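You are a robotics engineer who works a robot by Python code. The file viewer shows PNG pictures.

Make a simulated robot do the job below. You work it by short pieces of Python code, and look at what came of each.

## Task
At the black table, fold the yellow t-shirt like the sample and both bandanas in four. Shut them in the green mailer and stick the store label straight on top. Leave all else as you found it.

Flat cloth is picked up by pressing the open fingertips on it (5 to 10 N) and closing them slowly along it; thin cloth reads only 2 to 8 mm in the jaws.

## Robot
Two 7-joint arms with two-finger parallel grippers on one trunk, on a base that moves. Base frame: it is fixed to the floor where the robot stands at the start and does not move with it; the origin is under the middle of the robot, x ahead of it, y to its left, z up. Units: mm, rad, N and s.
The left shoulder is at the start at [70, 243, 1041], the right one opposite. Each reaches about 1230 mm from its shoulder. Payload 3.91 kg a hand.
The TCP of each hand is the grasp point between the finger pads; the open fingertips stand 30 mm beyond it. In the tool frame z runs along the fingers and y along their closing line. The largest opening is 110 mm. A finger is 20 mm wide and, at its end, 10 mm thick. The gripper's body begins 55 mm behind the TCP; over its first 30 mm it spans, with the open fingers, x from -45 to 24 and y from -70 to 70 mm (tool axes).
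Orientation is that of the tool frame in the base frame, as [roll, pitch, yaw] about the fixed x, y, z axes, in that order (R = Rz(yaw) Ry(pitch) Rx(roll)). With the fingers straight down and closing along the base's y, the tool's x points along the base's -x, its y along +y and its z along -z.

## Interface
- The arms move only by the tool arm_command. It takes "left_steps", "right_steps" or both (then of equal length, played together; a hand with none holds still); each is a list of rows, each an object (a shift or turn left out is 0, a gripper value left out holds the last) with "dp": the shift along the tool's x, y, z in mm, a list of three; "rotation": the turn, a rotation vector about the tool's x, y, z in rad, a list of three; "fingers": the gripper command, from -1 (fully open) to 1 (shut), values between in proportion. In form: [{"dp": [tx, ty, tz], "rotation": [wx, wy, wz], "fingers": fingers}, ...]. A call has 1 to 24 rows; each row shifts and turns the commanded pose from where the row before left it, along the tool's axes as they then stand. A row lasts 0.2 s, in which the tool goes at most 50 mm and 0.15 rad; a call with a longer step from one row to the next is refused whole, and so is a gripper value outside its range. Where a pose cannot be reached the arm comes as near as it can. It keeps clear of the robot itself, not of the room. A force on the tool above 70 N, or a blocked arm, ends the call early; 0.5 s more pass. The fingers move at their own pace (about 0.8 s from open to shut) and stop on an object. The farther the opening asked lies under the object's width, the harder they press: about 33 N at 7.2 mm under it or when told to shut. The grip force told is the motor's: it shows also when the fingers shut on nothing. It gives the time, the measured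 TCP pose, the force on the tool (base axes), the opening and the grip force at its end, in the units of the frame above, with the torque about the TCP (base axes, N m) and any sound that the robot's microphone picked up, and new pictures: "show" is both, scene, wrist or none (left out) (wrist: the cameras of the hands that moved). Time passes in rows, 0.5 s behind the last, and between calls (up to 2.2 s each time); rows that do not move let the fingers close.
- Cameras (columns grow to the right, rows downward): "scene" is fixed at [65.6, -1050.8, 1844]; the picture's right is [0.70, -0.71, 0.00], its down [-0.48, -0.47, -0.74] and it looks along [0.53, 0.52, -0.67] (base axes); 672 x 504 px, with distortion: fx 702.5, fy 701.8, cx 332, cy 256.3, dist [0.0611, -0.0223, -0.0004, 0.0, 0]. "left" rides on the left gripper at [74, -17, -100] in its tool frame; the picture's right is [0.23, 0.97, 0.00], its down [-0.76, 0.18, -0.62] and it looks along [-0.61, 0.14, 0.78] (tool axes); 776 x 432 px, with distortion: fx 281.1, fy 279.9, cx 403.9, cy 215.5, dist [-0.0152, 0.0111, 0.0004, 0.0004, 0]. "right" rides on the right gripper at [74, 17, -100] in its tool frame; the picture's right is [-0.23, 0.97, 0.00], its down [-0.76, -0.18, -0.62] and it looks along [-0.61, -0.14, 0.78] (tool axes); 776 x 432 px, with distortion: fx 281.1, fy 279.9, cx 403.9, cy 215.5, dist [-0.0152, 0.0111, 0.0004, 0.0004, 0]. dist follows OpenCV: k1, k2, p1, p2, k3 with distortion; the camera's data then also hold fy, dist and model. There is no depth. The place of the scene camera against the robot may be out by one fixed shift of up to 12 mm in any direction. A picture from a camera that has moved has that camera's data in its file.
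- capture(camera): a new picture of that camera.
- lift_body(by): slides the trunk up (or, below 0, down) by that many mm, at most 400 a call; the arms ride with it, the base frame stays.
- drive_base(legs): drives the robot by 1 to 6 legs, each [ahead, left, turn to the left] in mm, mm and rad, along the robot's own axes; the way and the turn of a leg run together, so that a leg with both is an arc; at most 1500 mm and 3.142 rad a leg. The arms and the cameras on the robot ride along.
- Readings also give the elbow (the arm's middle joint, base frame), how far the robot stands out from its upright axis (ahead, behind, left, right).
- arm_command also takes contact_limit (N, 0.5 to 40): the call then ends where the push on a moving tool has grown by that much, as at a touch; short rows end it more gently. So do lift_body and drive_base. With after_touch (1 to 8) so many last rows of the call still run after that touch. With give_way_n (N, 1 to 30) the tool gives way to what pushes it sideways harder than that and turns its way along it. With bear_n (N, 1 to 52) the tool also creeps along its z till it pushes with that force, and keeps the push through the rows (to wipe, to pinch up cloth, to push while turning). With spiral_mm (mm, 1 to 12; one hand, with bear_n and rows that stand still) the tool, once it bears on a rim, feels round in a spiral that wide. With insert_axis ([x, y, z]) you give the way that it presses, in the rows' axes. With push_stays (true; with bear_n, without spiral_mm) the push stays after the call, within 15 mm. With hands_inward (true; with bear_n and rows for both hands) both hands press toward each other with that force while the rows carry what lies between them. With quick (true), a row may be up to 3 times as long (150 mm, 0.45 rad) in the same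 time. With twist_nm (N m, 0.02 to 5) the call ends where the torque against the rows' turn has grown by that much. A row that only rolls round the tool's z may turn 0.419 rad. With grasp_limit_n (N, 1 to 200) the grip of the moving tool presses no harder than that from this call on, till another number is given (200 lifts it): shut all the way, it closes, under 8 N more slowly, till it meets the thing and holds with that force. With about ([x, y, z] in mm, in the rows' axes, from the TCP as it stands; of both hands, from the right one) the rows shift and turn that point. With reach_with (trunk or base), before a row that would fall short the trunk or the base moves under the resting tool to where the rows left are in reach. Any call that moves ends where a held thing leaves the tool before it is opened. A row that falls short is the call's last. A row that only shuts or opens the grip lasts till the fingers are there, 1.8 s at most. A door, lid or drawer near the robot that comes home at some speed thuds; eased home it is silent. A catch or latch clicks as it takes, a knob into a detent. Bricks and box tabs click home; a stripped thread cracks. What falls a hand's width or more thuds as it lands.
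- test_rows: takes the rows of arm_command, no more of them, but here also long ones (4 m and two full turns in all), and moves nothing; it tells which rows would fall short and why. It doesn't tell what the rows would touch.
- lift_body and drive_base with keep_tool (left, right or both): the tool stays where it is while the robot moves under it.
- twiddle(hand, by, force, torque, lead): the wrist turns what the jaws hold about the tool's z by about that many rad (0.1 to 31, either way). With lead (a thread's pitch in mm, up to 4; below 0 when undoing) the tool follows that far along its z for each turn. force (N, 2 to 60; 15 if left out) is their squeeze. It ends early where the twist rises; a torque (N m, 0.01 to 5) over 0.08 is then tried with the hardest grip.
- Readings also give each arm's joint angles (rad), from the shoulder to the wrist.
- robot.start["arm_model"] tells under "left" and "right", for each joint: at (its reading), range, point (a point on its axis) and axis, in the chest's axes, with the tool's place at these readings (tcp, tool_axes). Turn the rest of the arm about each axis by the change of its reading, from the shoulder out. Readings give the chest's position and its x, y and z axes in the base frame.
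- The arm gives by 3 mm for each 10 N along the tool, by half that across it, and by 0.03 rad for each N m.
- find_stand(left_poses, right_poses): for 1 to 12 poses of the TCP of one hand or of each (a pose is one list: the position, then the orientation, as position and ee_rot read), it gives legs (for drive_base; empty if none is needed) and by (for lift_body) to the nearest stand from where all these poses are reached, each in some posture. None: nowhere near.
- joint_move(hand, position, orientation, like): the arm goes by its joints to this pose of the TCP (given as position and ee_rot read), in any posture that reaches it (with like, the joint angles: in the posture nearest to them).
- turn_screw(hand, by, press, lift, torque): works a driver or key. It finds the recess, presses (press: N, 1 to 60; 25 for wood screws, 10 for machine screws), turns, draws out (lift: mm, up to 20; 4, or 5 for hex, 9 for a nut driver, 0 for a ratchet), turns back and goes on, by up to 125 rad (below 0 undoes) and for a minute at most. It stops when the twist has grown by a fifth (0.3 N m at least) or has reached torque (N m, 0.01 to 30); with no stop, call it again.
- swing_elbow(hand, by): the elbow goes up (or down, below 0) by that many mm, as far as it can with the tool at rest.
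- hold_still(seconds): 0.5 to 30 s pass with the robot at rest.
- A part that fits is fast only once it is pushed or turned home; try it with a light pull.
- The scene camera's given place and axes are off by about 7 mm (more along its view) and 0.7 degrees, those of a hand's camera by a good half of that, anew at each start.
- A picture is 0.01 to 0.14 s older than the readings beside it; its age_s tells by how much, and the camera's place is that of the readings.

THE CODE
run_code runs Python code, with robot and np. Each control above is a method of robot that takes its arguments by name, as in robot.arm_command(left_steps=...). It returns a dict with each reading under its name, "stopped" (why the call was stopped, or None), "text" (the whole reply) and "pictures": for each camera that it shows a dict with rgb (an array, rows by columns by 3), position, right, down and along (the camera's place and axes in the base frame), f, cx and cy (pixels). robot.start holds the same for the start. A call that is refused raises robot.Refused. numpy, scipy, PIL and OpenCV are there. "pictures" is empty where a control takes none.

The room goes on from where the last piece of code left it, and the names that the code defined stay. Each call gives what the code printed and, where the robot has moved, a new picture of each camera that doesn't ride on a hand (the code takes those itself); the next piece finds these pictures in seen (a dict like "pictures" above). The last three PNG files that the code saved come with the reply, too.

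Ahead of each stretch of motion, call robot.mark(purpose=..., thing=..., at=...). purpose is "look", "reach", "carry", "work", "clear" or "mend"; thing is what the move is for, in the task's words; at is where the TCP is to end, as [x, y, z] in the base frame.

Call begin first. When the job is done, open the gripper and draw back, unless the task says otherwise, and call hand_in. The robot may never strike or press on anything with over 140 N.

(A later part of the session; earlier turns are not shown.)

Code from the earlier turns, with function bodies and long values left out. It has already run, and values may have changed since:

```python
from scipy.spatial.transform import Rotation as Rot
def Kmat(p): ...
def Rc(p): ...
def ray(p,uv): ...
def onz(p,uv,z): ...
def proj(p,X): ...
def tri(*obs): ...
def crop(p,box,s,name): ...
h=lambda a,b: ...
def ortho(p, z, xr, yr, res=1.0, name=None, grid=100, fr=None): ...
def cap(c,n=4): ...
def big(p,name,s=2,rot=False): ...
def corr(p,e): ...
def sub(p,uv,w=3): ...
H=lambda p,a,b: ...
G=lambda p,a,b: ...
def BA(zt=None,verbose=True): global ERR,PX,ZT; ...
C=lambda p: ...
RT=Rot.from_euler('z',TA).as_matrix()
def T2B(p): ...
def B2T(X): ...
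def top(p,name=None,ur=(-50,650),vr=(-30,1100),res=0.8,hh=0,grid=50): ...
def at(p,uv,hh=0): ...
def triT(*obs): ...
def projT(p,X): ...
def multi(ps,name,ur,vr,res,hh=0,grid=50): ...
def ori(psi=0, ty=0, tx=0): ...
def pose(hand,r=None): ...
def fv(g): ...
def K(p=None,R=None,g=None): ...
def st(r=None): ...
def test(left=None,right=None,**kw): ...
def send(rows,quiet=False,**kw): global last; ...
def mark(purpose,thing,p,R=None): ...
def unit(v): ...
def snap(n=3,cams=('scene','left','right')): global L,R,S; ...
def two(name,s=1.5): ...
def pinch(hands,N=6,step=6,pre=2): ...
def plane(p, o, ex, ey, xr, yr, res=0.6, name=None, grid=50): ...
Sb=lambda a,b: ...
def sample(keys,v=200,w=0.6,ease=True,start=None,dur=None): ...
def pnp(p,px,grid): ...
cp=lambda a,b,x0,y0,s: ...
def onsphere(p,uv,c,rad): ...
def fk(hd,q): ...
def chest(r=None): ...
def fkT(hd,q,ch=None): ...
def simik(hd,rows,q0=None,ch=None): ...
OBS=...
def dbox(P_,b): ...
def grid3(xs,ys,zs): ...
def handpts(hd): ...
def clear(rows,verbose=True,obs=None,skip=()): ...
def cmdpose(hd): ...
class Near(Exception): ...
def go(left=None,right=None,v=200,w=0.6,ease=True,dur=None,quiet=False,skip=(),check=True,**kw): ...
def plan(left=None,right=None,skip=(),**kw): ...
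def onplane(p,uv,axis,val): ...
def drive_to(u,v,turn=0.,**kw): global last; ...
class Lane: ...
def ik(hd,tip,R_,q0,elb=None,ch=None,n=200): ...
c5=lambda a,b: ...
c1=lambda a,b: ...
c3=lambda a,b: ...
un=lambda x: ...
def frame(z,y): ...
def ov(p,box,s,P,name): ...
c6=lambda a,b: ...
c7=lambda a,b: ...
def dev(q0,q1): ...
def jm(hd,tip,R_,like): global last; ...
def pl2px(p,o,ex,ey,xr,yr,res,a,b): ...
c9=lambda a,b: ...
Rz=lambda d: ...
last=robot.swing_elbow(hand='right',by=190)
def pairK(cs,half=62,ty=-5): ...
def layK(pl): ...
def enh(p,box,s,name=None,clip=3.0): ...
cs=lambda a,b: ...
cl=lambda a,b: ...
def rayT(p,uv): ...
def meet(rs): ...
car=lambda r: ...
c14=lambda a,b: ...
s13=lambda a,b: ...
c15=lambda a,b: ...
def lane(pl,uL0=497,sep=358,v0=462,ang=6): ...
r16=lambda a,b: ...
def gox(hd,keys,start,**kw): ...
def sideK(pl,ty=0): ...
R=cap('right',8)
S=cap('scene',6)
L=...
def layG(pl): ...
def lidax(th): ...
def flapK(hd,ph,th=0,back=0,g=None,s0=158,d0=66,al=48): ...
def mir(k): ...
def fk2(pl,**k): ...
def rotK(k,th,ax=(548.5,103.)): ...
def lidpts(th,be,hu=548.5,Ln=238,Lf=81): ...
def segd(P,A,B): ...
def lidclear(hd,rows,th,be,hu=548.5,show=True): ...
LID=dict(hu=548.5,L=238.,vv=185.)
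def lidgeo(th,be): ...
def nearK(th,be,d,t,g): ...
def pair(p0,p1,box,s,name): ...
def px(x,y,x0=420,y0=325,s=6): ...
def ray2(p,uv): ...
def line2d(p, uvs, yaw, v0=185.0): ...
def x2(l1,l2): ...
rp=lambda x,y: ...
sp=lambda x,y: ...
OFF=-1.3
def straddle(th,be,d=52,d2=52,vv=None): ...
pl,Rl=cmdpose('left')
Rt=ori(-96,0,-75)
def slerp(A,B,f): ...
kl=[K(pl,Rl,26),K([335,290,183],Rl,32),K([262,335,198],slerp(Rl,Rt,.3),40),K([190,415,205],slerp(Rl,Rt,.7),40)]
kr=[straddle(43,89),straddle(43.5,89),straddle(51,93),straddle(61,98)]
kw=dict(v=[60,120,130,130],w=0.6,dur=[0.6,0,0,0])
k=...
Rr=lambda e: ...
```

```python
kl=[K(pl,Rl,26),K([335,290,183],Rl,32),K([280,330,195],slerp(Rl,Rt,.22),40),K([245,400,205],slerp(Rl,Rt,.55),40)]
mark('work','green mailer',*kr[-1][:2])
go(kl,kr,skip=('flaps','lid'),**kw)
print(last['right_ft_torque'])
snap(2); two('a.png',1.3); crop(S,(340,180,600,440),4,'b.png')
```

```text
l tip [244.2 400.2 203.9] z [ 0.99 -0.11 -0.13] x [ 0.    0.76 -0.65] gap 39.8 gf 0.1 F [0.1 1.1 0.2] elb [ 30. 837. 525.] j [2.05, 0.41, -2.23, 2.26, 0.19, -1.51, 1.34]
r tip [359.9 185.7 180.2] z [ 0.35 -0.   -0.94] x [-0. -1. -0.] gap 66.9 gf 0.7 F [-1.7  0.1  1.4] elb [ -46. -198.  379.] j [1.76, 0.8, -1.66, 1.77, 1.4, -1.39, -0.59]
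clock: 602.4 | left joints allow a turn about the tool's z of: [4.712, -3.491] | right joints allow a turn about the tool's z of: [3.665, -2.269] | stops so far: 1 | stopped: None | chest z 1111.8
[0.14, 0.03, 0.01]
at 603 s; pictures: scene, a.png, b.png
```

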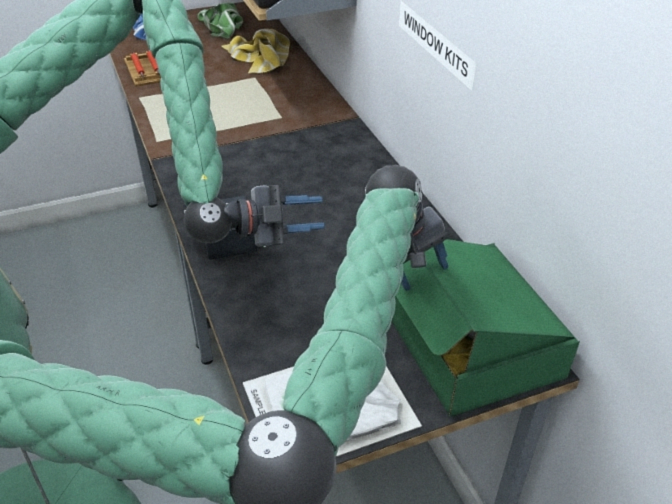

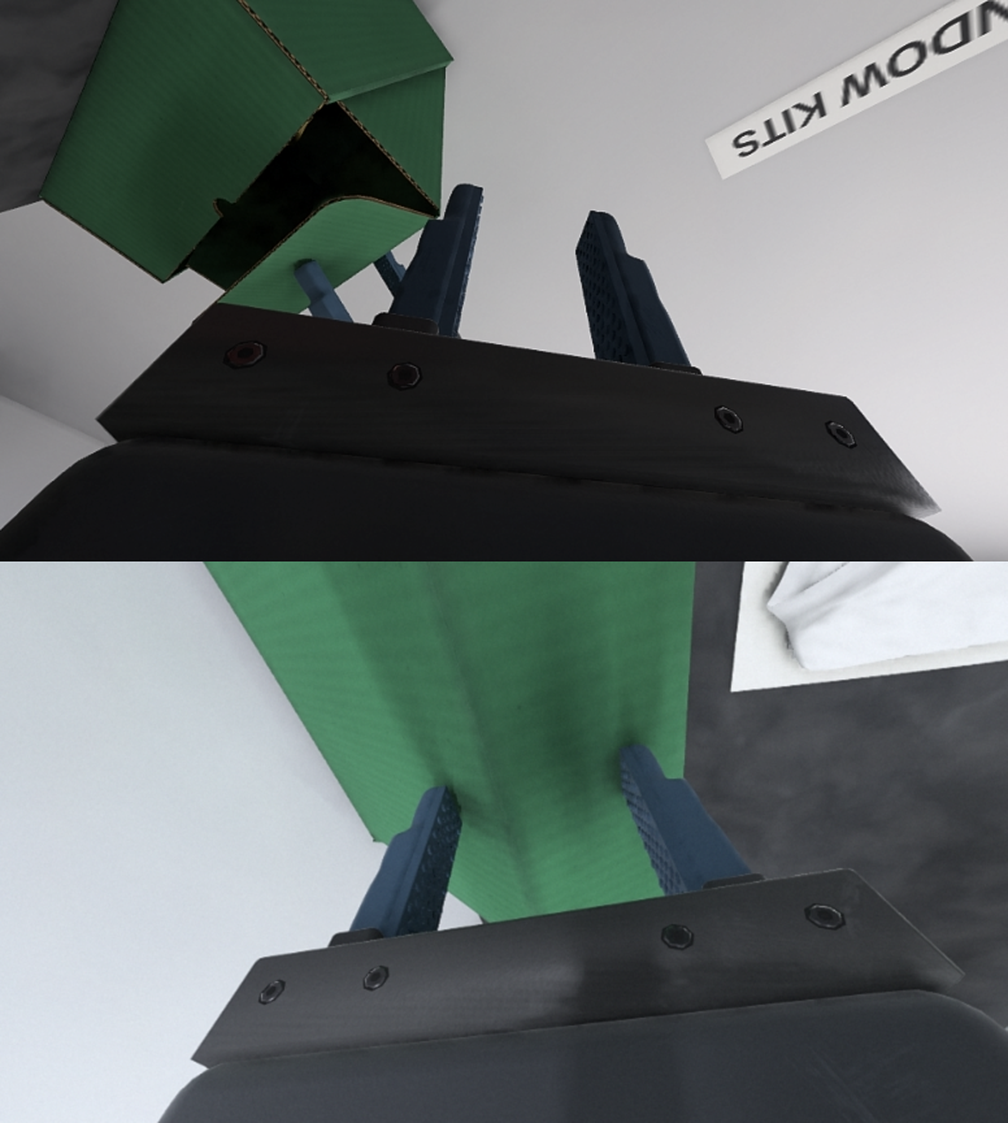

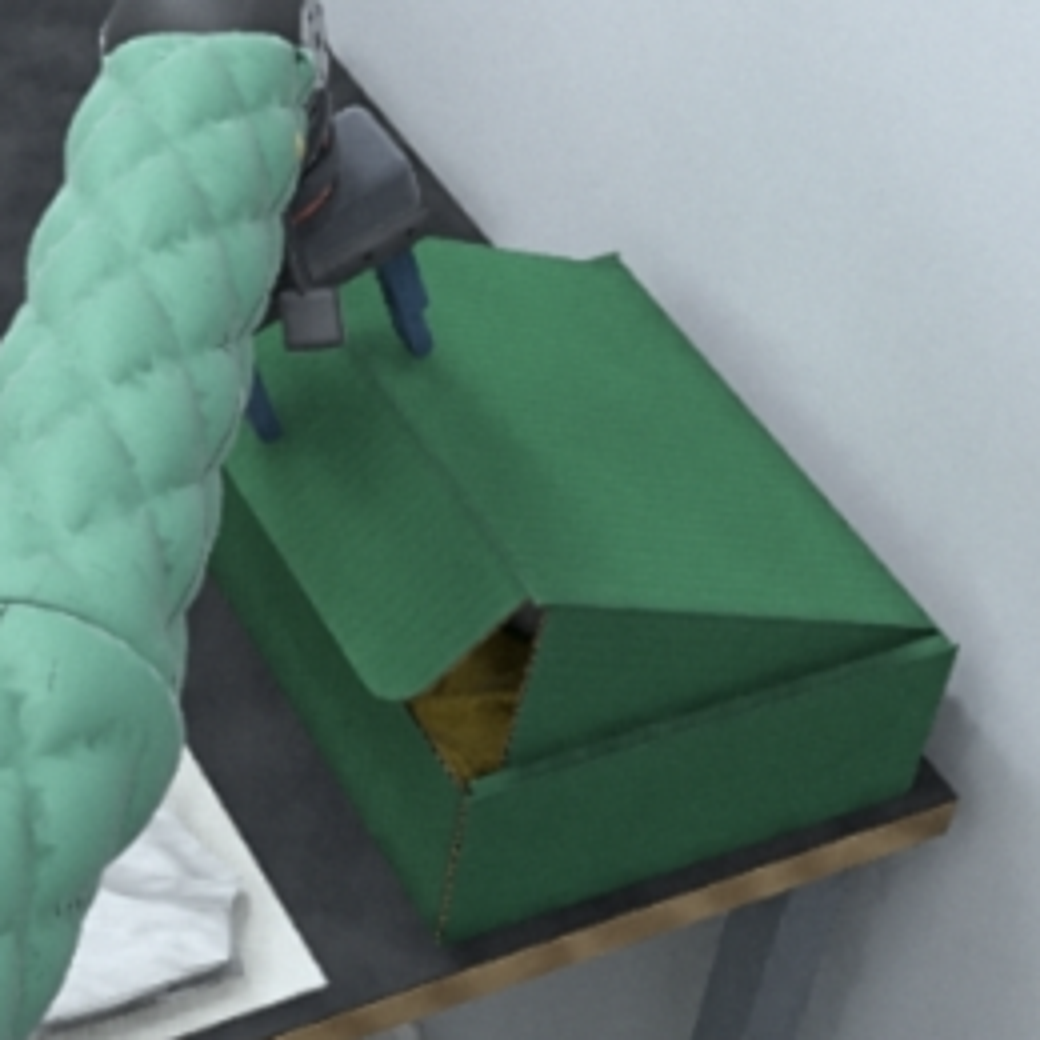

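```python
snap(6)
s4=lambda x,y:(340+x/4-.5,180+y/4-.5); l13=lambda x,y:(x/1.3,y/1.3); r13=lambda x,y:(x/1.3,(y-562)/1.3)
print('fr top',onplane(S,s4(468,790),2,104),triT((S,s4(468,790)),(L,l13(163,282))))
print('fr bot',onplane(S,s4(440,945),2,0),triT((S,s4(440,945)),(L,l13(41,198))))
print('rr top',onplane(S,s4(958,645),2,104),'bot',onplane(S,s4(912,790),2,0))
print('rl top',onplane(S,s4(617,253),2,104),triT((S,s4(617,253)),(L,l13(453,61)),(R,r13(373,841))))
print('fl top',onplane(L,l13(330,101),2,104))
print('cL',triT((S,s4(425,238)),(L,l13(440,215))))
print('cR',onplane(S,s4(533,598),1,22))
enh(L,(20,0,380,270),3,'a.png',3)
```

```text
fr top [338.7  16.3 104. ] (array([334.4,  14.5, 101.3]), [5.4, 5.4])
fr bot [336.4  13.    0. ] (array([333.6,  12.4,  -1.9]), [3.5, 3.5])
rr top [580.    8.5 104. ] bot [583.7   9.3   0. ]
rl top [582.8 295.2 104. ] (array([583.8, 294.8, 101.6]), [2.0, 3.1, 1.6])
fl top [322.6 308.6 104. ]
cL (array([428.7, 240.9, 208.7]), [2.5, 2.5])
cR [357.4  22.  210.4]
at 603 s; pictures: a.png
```

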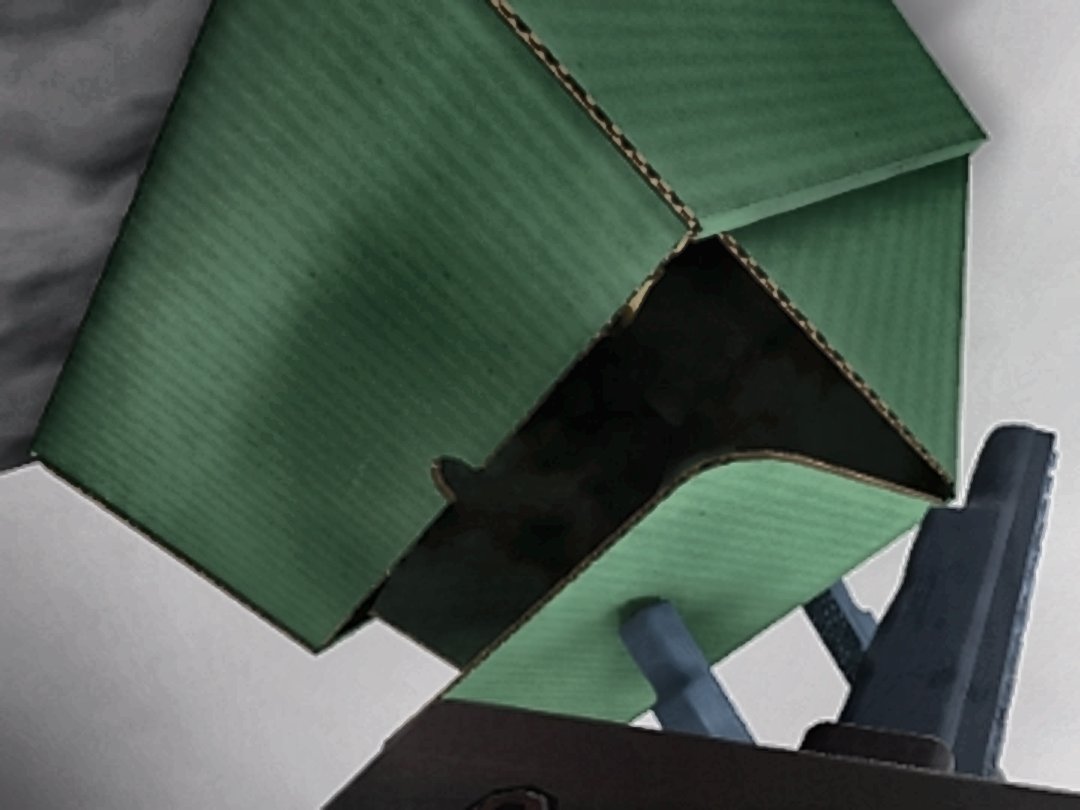

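```python
def fitlid(Rc,Sc,Rt_,St_,yaw=0.):
    cr=x2(line2d(R,Rc,yaw),line2d(S,Sc,yaw)); tp=x2(line2d(R,Rt_,yaw),line2d(S,St_,yaw))
    th=np.degrees(np.arccos((cr[1]-1.5-103)/238)); el=np.degrees(np.arctan2(tp[1]-cr[1],cr[0]-tp[0]))
    print('crease',cr.round(1),'tip',tp.round(1),'len',np.linalg.norm(cr-tp).round(1),'th',th.round(1),'be',(90-th-el).round(1),'hu',(cr[0]+238*np.sin(np.radians(th))).round(1))
    p,R_=pose('right'); g_=last['right_finger_gap']; y=R_[:,1]*np.sign(R_[0,1])
    A=(p-y*g_/2)[[0,2]]; B=(p+y*g_/2)[[0,2]]; f_=(tp-cr)/np.linalg.norm(tp-cr); a_,b_=lidax(th)
    print('A',A.round(1),'d',((A-cr)@f_).round(1),'off',np.round((A-cr)@np.array([f_[1],-f_[0]]),1),'B',B.round(1),'d2',(-(B-cr)@a_[[0,2]]).round(1),'off',(-(B-cr)@b_[[0,2]]).round(1))
fitlid([r13(447,610),r13(520,870)],[s4(533,598),s4(352,348)],[r13(695,568),r13(686,770)],[s4(370,685),s4(225,465)],-0.5)
enh(R,(220,0,580,290),3,'a.png',3)
```

```text
crease [377.5 178.9] tip [303.2 155.1] len 78.0 th 71.8 be 36.0 hu 603.5
A [328.5 168.6] d 49.8 off 5.1 B [391.2 191.9] d2 9.0 off 16.6
at 603 s; pictures: a.png
```

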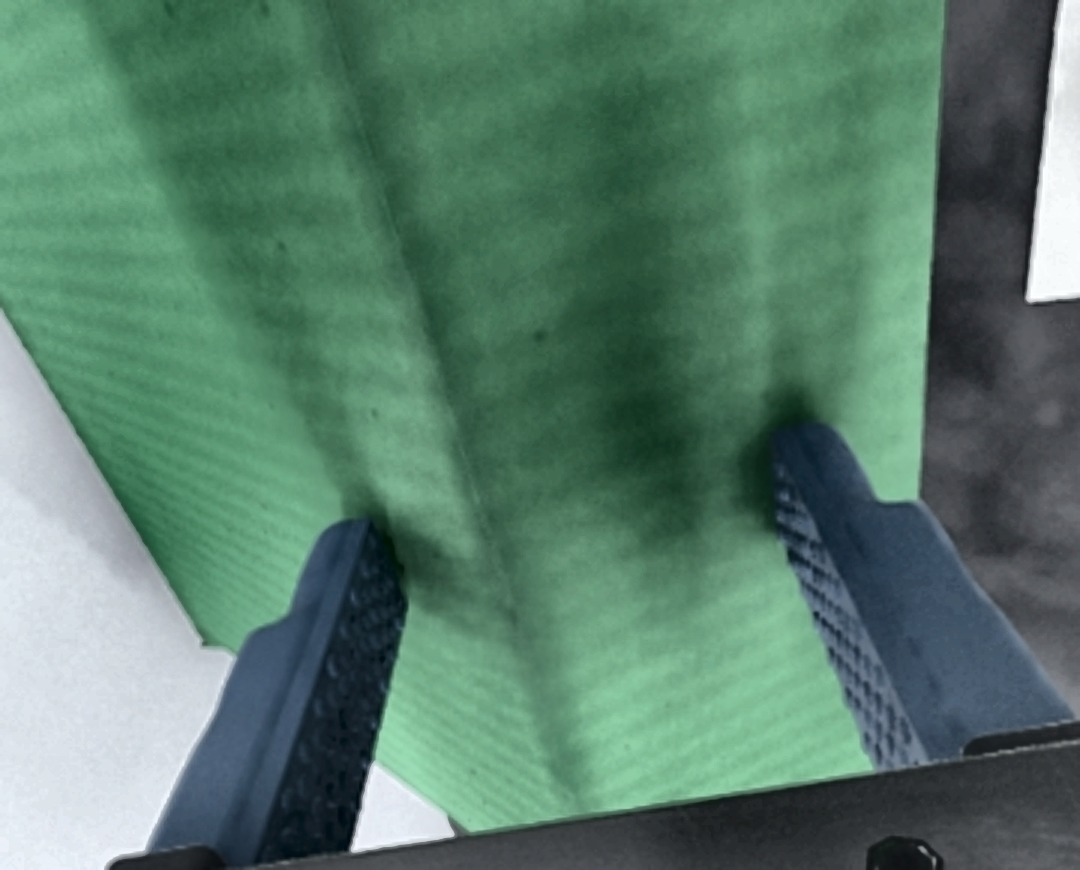

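```python
from scipy.optimize import least_squares
def boxP(x,name,v=None):
    du,dv,yaw,th,be=x; a,b=lidax(th); c=np.array([552,0,103.])+238*a; B=np.radians(be); f=a*np.cos(B)+b*np.sin(B); nf=a*np.sin(B)-b*np.cos(B)
    V=lambda v:np.array([0,v,0.])
    P={'frt':[310,15,103],'frb':[310,15,0],'rrt':[555,15,103],'rrb':[555,15,0],'rlt':[555,302,103],'flt':[310,302,103],'flb':[310,302,0],
       'cR':c+V(26),'cL':c+V(291),'crease':c+V(v or 0)+1.0*(nf-b),'tip':c+80.5*f+1.5*nf+V(v or 0)}[name]
    o=np.array([432,158.5,0]); return Rz(yaw)@(np.array(P,float)-o)+o+np.array([du,dv,0])
def fitbox(pts,lines,x0):
    def res(x):
        r=[]
        for p,nm,uv in pts: r+=list(projT(p,boxP(x,nm))-np.array(uv))
        for p,nm,uv in lines:
            o,d=ray2(p,uv); A=boxP(x,nm,100.); B=boxP(x,nm,200.); n=np.cross(d,B-A); n/=np.linalg.norm(n)
            t=np.linalg.norm(np.cross(A-o,(B-A)/100))/max(np.linalg.norm(np.cross(d,(B-A)/100)),.2)
            r.append((A-o)@n/t*C(p)['f'])
        return r
    s=least_squares(res,x0,loss='soft_l1',f_scale=2); print('fit',s.x.round(1),'res',np.round(s.fun,1)); return s.x
def fingers_on(x):
    hu=boxP(x,'crease',185.)[0]+238*np.sin(np.radians(x[3])); cr=boxP(x,'crease',185.)[[0,2]]; tp=boxP(x,'tip',185.)[[0,2]]
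    p,R_=pose('right'); g_=last['right_finger_gap']; y=R_[:,1]*np.sign(R_[0,1])
    A=(p-y*g_/2)[[0,2]]; B=(p+y*g_/2)[[0,2]]; f_=(tp-cr)/np.linalg.norm(tp-cr); a_,b_=lidax(x[3])
    print('hu',round(hu,1),'crease',cr.round(1),'tip',tp.round(1),'front inner',round(boxP(x,'frt')[0]+3-170*np.sin(np.radians(x[2])),1))
    print('A',A.round(1),'d',((A-cr)@f_).round(1),'off',np.round((A-cr)@np.array([f_[1],-f_[0]]),1),'B',B.round(1),'d2',(-(B-cr)@a_[[0,2]]).round(1),'off',(-(B-cr)@b_[[0,2]]).round(1))
l3=lambda x,y:(20+x/3-.5,y/3-.5)
X=fitbox([(S,'frt',s4(468,790)),(S,'frb',s4(440,945)),(S,'rrt',s4(958,645)),(S,'rrb',s4(912,790)),(S,'rlt',s4(617,253)),(S,'cR',s4(535,600)),
 (L,'flt',l3(697,230)),(L,'rlt',l3(988,137)),(L,'frt',l3(317,653)),(L,'frb',l3(33,456)),(L,'cL',l3(953,497)),(R,'rlt',rp(203,645))],
 [(R,'crease',rp(350,80)),(R,'crease',rp(510,600)),(R,'tip',rp(943,20)),(R,'tip',rp(922,460)),(S,'tip',s4(370,685)),(S,'tip',s4(225,465)),(L,'tip',l3(450,692)),(L,'tip',l3(660,502))],[28,-3,0,63,70])
fingers_on(X)
```

```text
fit [26.6 -4.7 -0.8 65.5 69.5] res [-0.9  3.  -0.6  0.8 -0.3  0.4 -1.6  0.9  0.1  0.2  0.2  2.4  6.2  3.9  2.6  3.3  7.   0.7  9.8  2.   3.   1.1  0.7  0.8 -0.8 -0.9  0.5  1.3 -2.3 -1.4  1.
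  1.9]
hu 578.6 crease [362.1 203.3] tip [304.4 145.8] front inner 339.9
A [328.5 168.6] d 48.3 off -0.9 B [391.2 191.9] d2 31.3 off 1.7
at 603 s; pictures: none, as the robot has not moved
```

```python
def strad(hu,th,be,d=48,d2=46,oa=-0.3,ob=3.):
    LID['hu']=hu; c,a,nl,f,nf=lidgeo(th,be); A=c+d*f+oa*nf; B=c-d2*a+ob*nl
    D_=B-A; return K((A+B)/2,ori(90,0,np.degrees(np.arctan2(D_[2],D_[0]))),float(np.linalg.norm(D_)))
kr=[strad(589,65.5,71,d2=35),strad(597,65.5,77,d2=39),strad(597,65.5,88,d2=44),strad(597,65.5,99,d2=48)]
for k in kr: print(k[0].round(1),round(k[2],1),k[1][:,2].round(2))
OBS['m_front']=([335,10,0],[340,297,104]); OBS['m_left']=([335,285,0],[600,297,104]); OBS['m_right']=([335,10,0],[600,22,104])
OBS.pop('lid'); OBS.pop('flaps')
if plan(right=kr):
    mark('work','green mailer',*kr[-1][:2])
    go(right=kr,v=35,w=0.3)
    snap(2); two('a.png',1.3); crop(S,(340,180,600,440),4,'b.png')
```

```text
[372.6 185.  178.3] 69.9 [ 0.33 -0.   -0.94]
[384.3 185.  175.8] 70.2 [ 0.35 -0.   -0.94]
[390.5 185.  172.4] 68.2 [ 0.4  -0.   -0.91]
[396.6 185.  169.9] 64.4 [ 0.45 -0.   -0.89]
near: {} end q/elbow/min elbow h: {'right': ([1.73, 0.79, -1.67, 1.74, 1.29, -1.3, -0.58], [-37.0, -193.0, 370.0], 370)}
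5 rows: every row is in reach
l tip [243.9 400.1 204. ] z [ 0.99 -0.11 -0.13] x [ 0.    0.75 -0.66] gap 39.8 gf 0.0 F [0.3 1.  0.3] elb [ 30. 837. 525.] j [2.05, 0.41, -2.23, 2.27, 0.19, -1.51, 1.34]
r tip [396.2 183.6 170.2] z [ 0.45 -0.   -0.89] x [-0. -1.  0.] gap 64.8 gf 1.4 F [-4.7 -3.3  1.4] elb [ -40. -194.  368.] j [1.73, 0.79, -1.66, 1.74, 1.29, -1.3, -0.58]
clock: 604.3 | right joints allow a turn about the tool's z of: [3.665, -2.443] | stops so far: 1 | stopped: None | chest z 1111.7
at 604 s; pictures: scene, a.png, b.png
```

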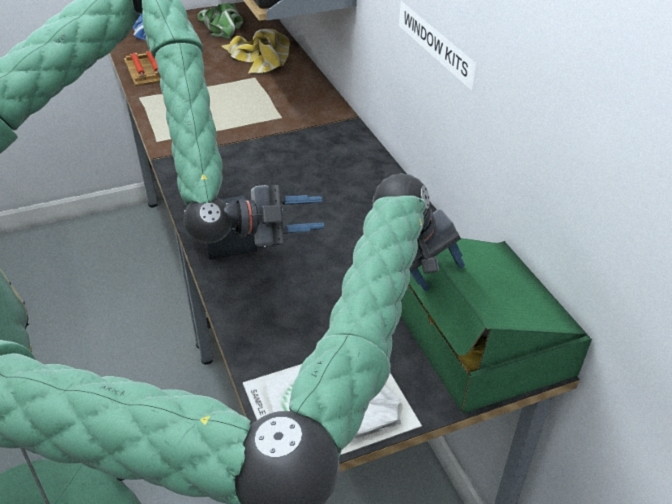

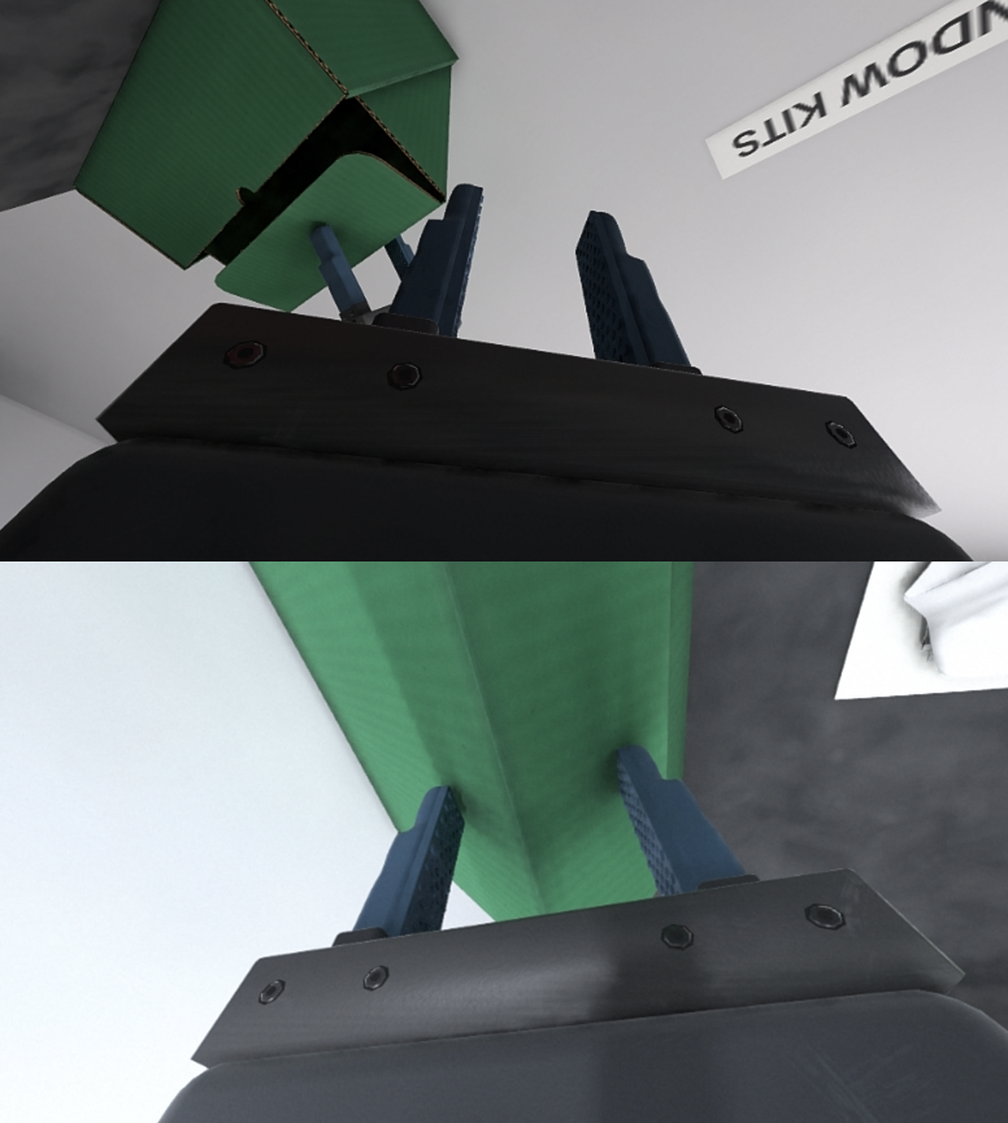

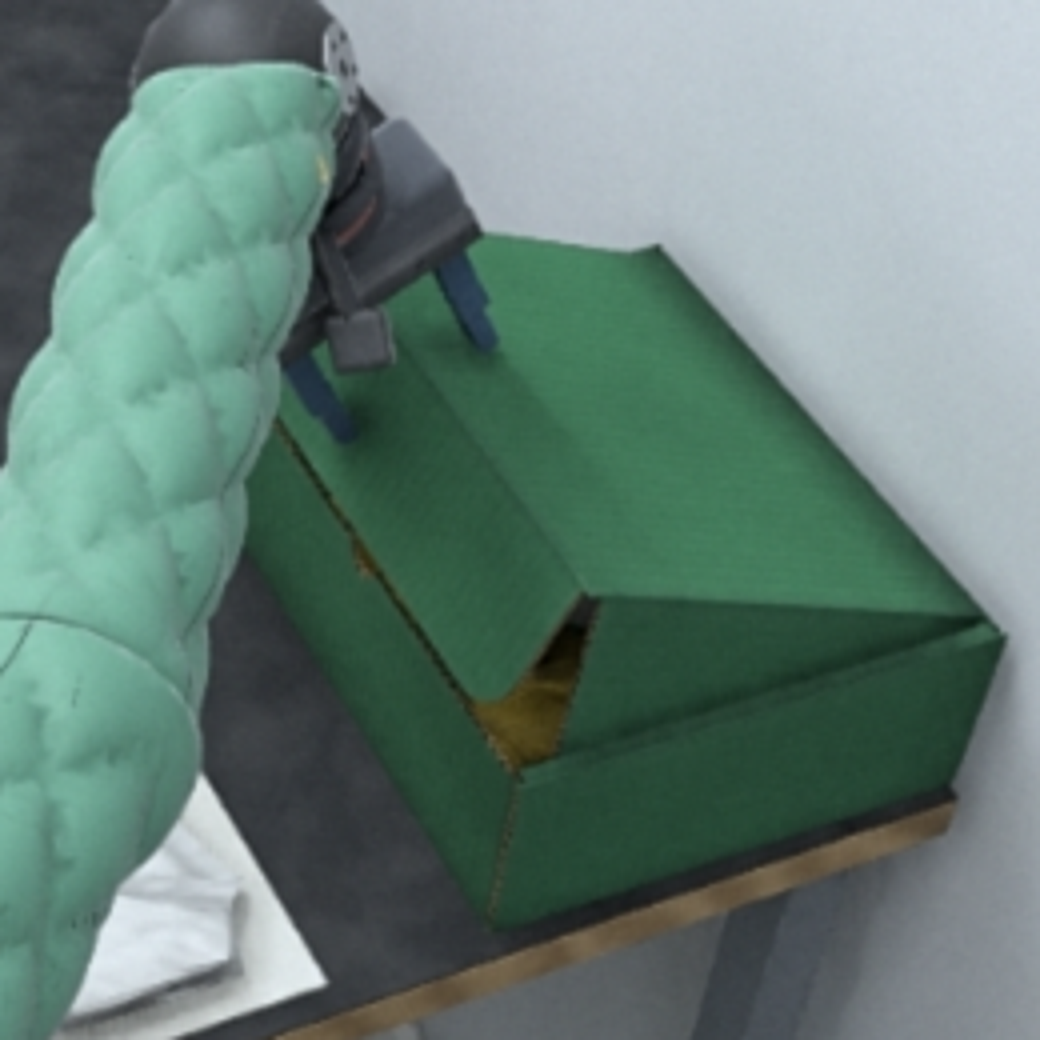

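```python
snap(6)
enh(R,(180,0,560,290),3,'a.png',3); enh(L,(20,0,380,270),3,'b.png',3)
X=fitbox([(S,'frt',s4(518,778)),(S,'frb',s4(492,928)),(S,'rrt',s4(1006,635)),(S,'rrb',s4(950,783)),(S,'rlt',s4(660,245)),(S,'cR',s4(588,595))],
 [(R,'crease',r13(450,600)),(R,'crease',r13(528,870)),(R,'tip',r13(673,570)),(R,'tip',r13(667,760)),(S,'tip',s4(470,695)),(S,'tip',s4(290,430))],[46,-4,0,65,95])
fingers_on(X)
```

```text
fit [52.3 -5.  -1.  66.  88.8] res [-0.3  1.6 -1.2  0.6 -0.1 -0.7  0.5 -1.   0.6 -0.7 -0.1  0.3  0.3 -0.   0.5  0.  -1.8 -1.2]
hu 604.3 crease [386.8 201.1] tip [351.8 127.5] front inner 365.8
A [367.2 155.6] d 49.5 off -1.9 B [425.1 184.8] d2 41.6 off 0.6
at 604 s; pictures: a.png, b.png
```

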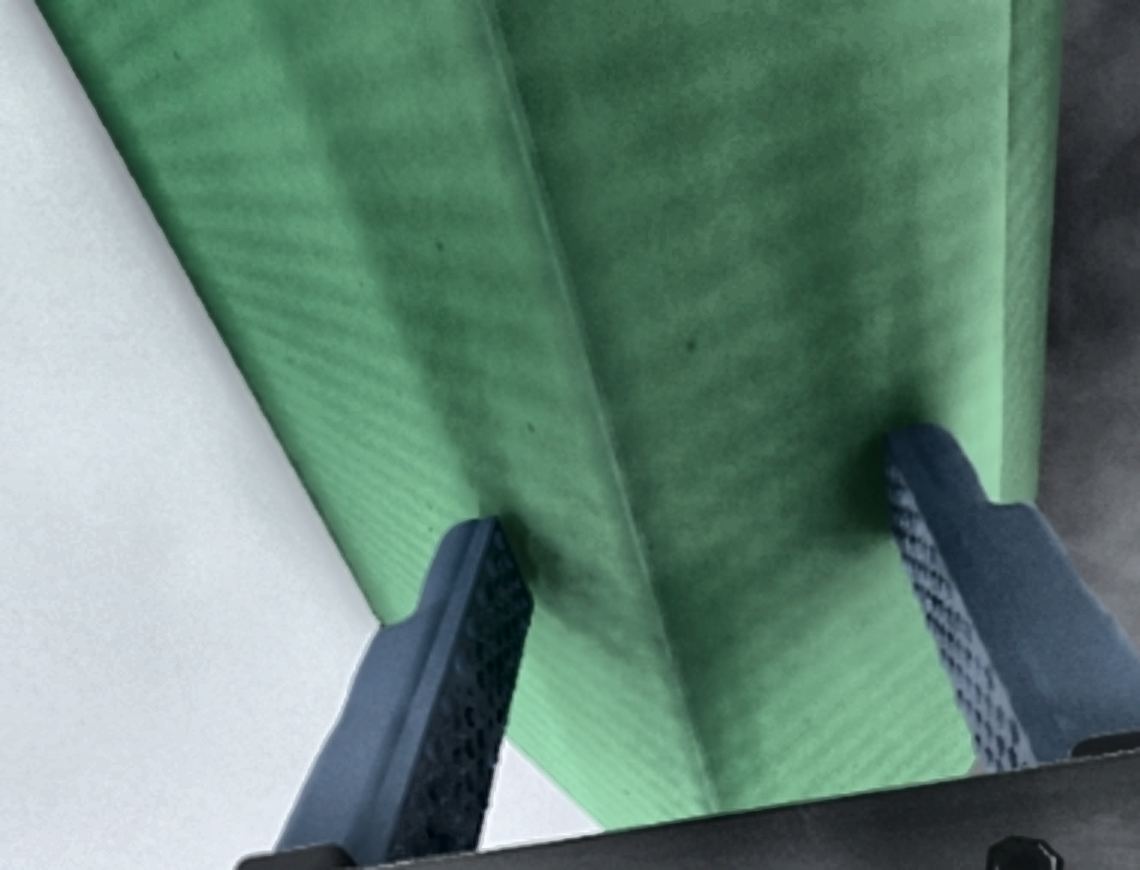

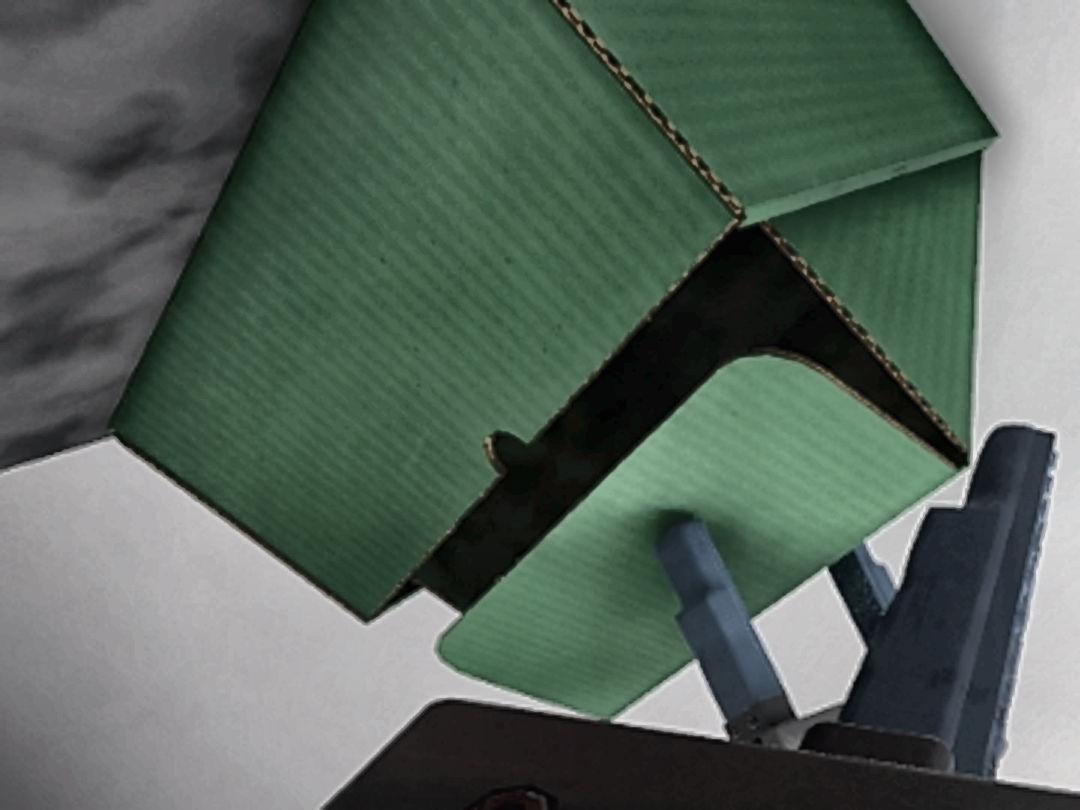

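```python
OBS['m_front']=([361,8,0],[366,297,104]); OBS['m_left']=([361,285,0],[606,297,104]); OBS['m_right']=([361,8,0],[606,22,104]); OBS['wall']=([607,-900,-800],[700,2500,1500])
kr=[strad(604.3,66,96,d=49.5,d2=44),strad(604.3,67,104,d=49.5,d2=47),strad(604.3,68.8,104,d=49.5,d2=47)]
for k in kr: print(k[0].round(1),round(k[2],1),k[1][:,2].round(2))
go(right=kr,v=25,w=0.25)
snap(4); enh(R,(180,0,560,290),3,'a.png',3); enh(L,(20,0,380,270),3,'c.png',3); crop(S,(340,180,600,440),4,'b.png')
```

```text
[400.1 185.  168.6] 64.9 [ 0.49 -0.   -0.87]
[403.7 185.  163.7] 61.7 [ 0.54 -0.   -0.84]
[401.9 185.  157.4] 61.7 [ 0.57 -0.   -0.82]
l tip [244.  400.4 203.9] z [ 0.99 -0.11 -0.13] x [ 0.    0.75 -0.66] gap 39.8 gf 0.2 F [0.3 0.9 0.2] elb [ 30. 837. 525.] j [2.05, 0.41, -2.23, 2.26, 0.19, -1.51, 1.34]
r tip [402.7 186.2 158.1] z [ 0.57 -0.   -0.82] x [-0. -1.  0.] gap 62.2 gf 0.8 F [-3.9 -1.8  1.4] elb [ -46. -202.  359.] j [1.71, 0.81, -1.68, 1.8, 1.13, -1.22, -0.5]
clock: 605.7 | right joints allow a turn about the tool's z of: [3.665, -2.618] | stops so far: 1 | stopped: None | chest z 1111.8
at 606 s; pictures: scene, a.png, c.png, b.png
```

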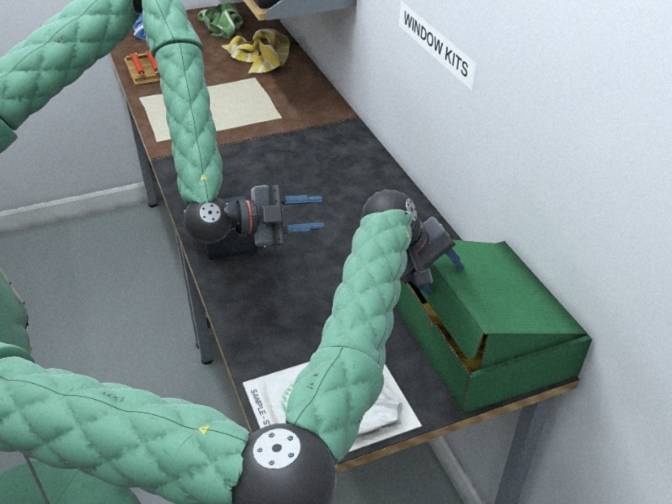

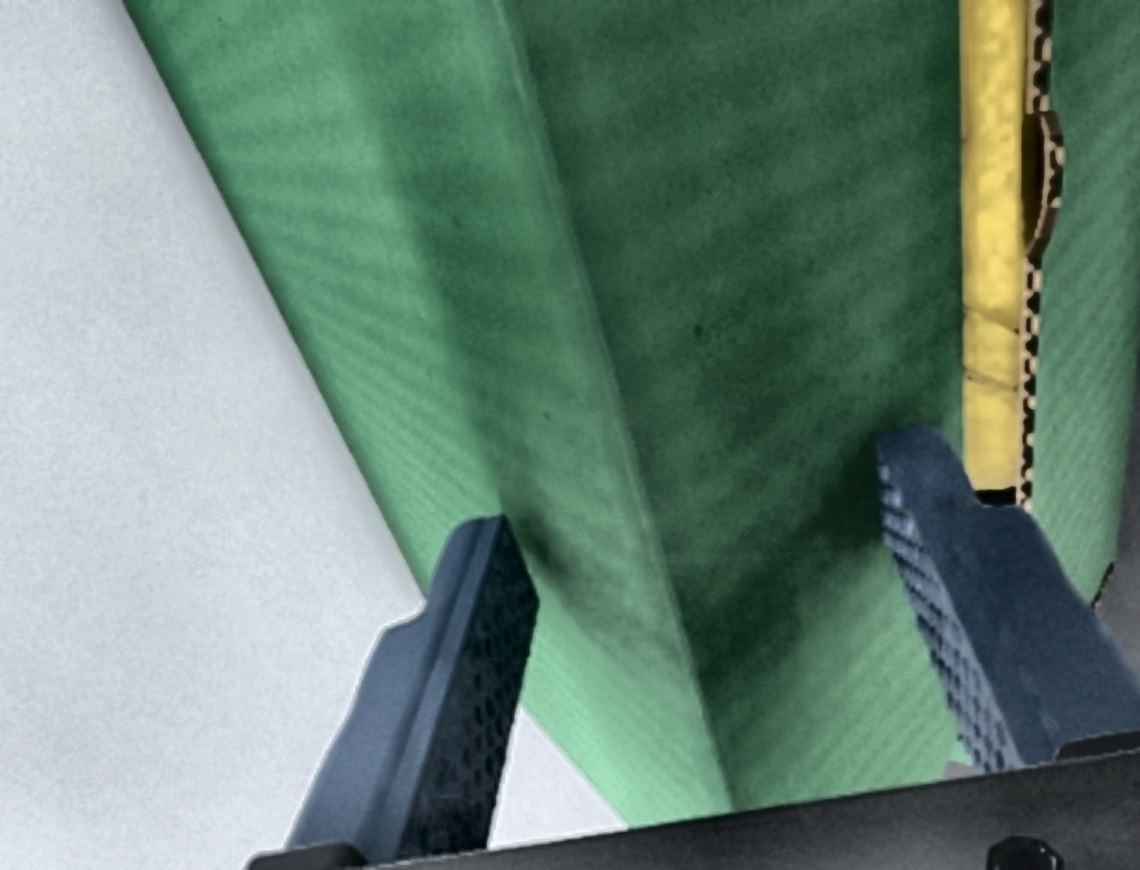

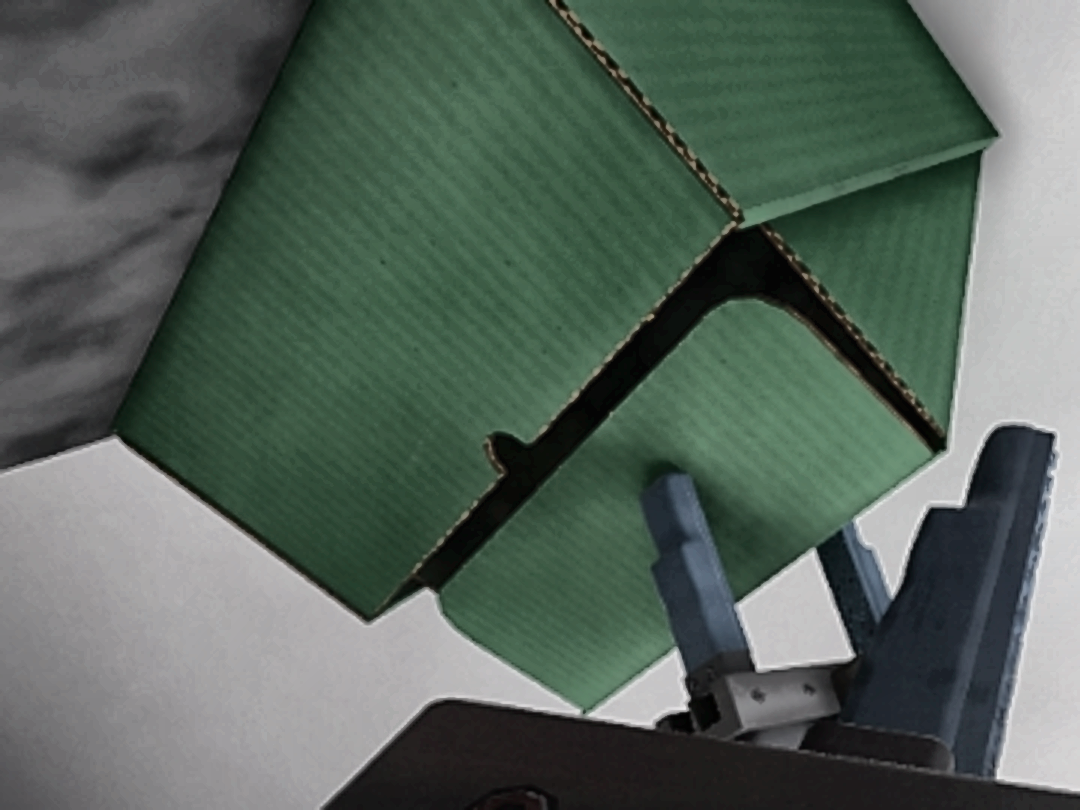

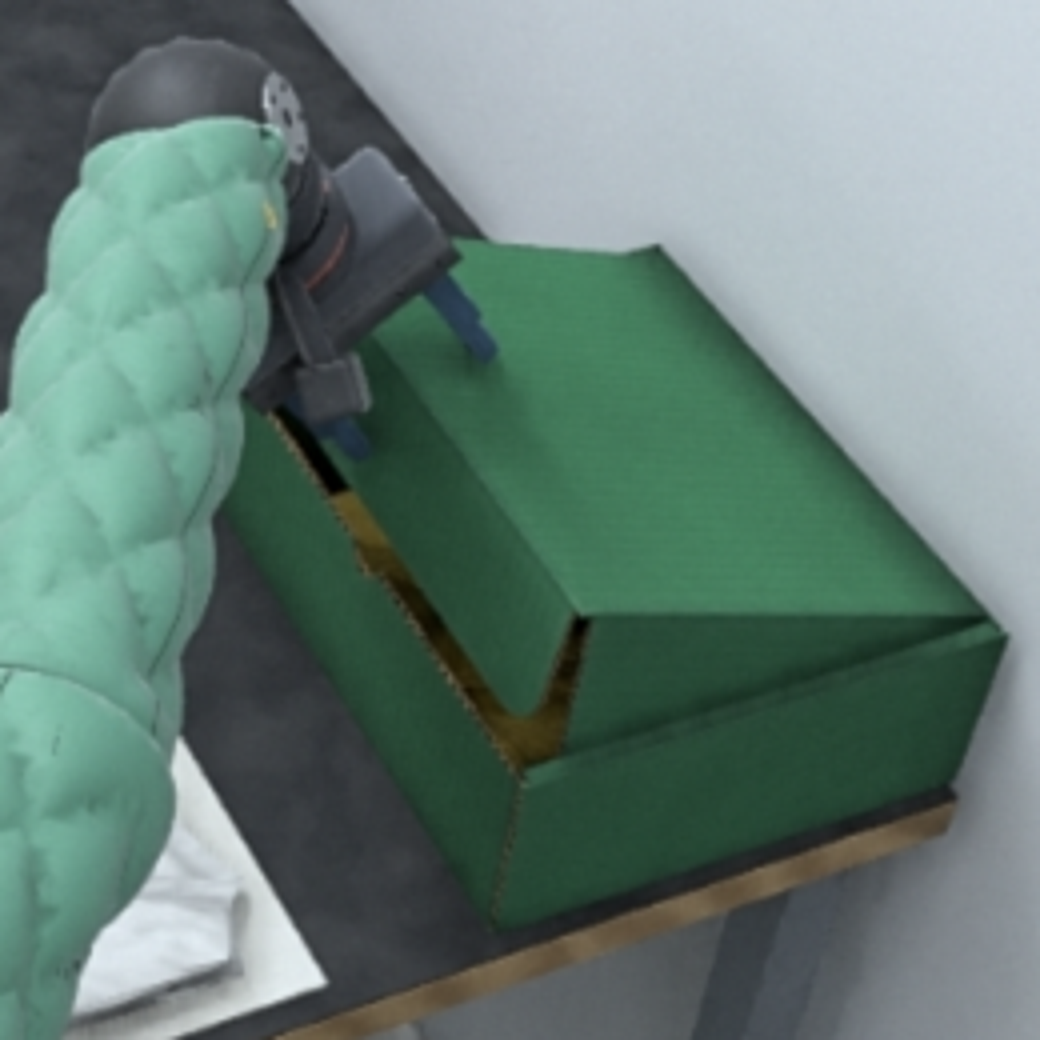

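```python
r3=lambda x,y:(180+x/3-.5,y/3-.5)
X=fitbox([(S,'frt',s4(522,778)),(S,'frb',s4(494,928)),(S,'rrt',s4(1008,635)),(S,'rrb',s4(952,783)),(S,'rlt',s4(660,245)),(S,'cR',s4(581,614))],
 [(R,'crease',r3(520,60)),(R,'crease',r3(715,740)),(R,'tip',r3(960,30)),(R,'tip',r3(963,450)),(S,'tip',s4(500,705)),(S,'tip',s4(345,490))],[52,-4,0,68,103])
fingers_on(X)
print('front wall inner edge',onplane(R,r3(1022,350),2,103),'outer',onplane(R,r3(1040,350),2,103))
```

```text
fit [ 52.9  -5.2  -0.5  68.9 104.2] res [-0.1  1.8 -0.5  0.9 -0.1 -1.3  0.5 -1.5  0.1 -0.8 -0.7  1.1 -0.5  1.2  0.3 -0.3 -0.7  0.7]
hu 604.5 crease [382.4 189.7] tip [371.9 108.9] front inner 366.1
A [377.  140.5] d 49.4 off -1.0 B [428.3 175.8] d2 47.8 off 3.5
front wall inner edge [363.2 177.6 103. ] outer [360.  177.6 103. ]
at 606 s; pictures: none, as the robot has not moved
```

```python
def farK(th,t,g,hu=604.5,d2=48,ob=1.5):
    LID['hu']=hu; c,a,nl,f,nf=lidgeo(th,90); B=c-d2*a+ob*nl; T_=np.radians(t); y=np.array([np.cos(T_),0,np.sin(T_)])
    return K(B-y*g/2,ori(90,0,t),g)
kr=[strad(604.5,72,104,d=49.5,d2=47.5,ob=2),strad(604.5,75,102,d=49.5,d2=48,ob=1.5),farK(76.5,31,68),farK(80,20,74),farK(85,9,76)]
for k in kr: print(k[0].round(1),round(k[2],1),k[1][:,2].round(2))
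mark('work','green mailer',*farK(90,3,76)[:2])
go(right=kr[:2],v=25,w=0.25,skip=('m_front',))
snap(2); enh(L,(20,0,380,270),3,'c.png',3); crop(S,(340,180,600,440),4,'b.png')
```

```text
[399.5 185.  145.5] 61.1 [ 0.6 -0.  -0.8]
[396.8 185.  134.4] 62.3 [ 0.62 -0.   -0.79]
[391.  185.  131.3] 68 [ 0.52 -0.   -0.86]
[382.9 185.  124.8] 74 [ 0.34 -0.   -0.94]
[377.8 185.  115.1] 76 [ 0.16 -0.   -0.99]
l tip [244.  400.4 204. ] z [ 0.99 -0.11 -0.13] x [ 0.    0.75 -0.66] gap 39.8 gf 0.0 F [0.3 1.  0.2] elb [ 30. 837. 525.] j [2.05, 0.41, -2.23, 2.27, 0.19, -1.51, 1.34]
r tip [396.8 184.9 134. ] z [ 0.62 -0.   -0.79] x [-0. -1.  0.] gap 61.5 gf 2.1 F [-2.5 -2.3  1.5] elb [ -53. -210.  344.] j [1.67, 0.83, -1.69, 1.84, 1.02, -1.17, -0.43]
clock: 608.1 | right joints allow a turn about the tool's z of: [4.712, -2.793] | stops so far: 1 | stopped: None | chest z 1111.8
at 608 s; pictures: scene, c.png, b.png
```

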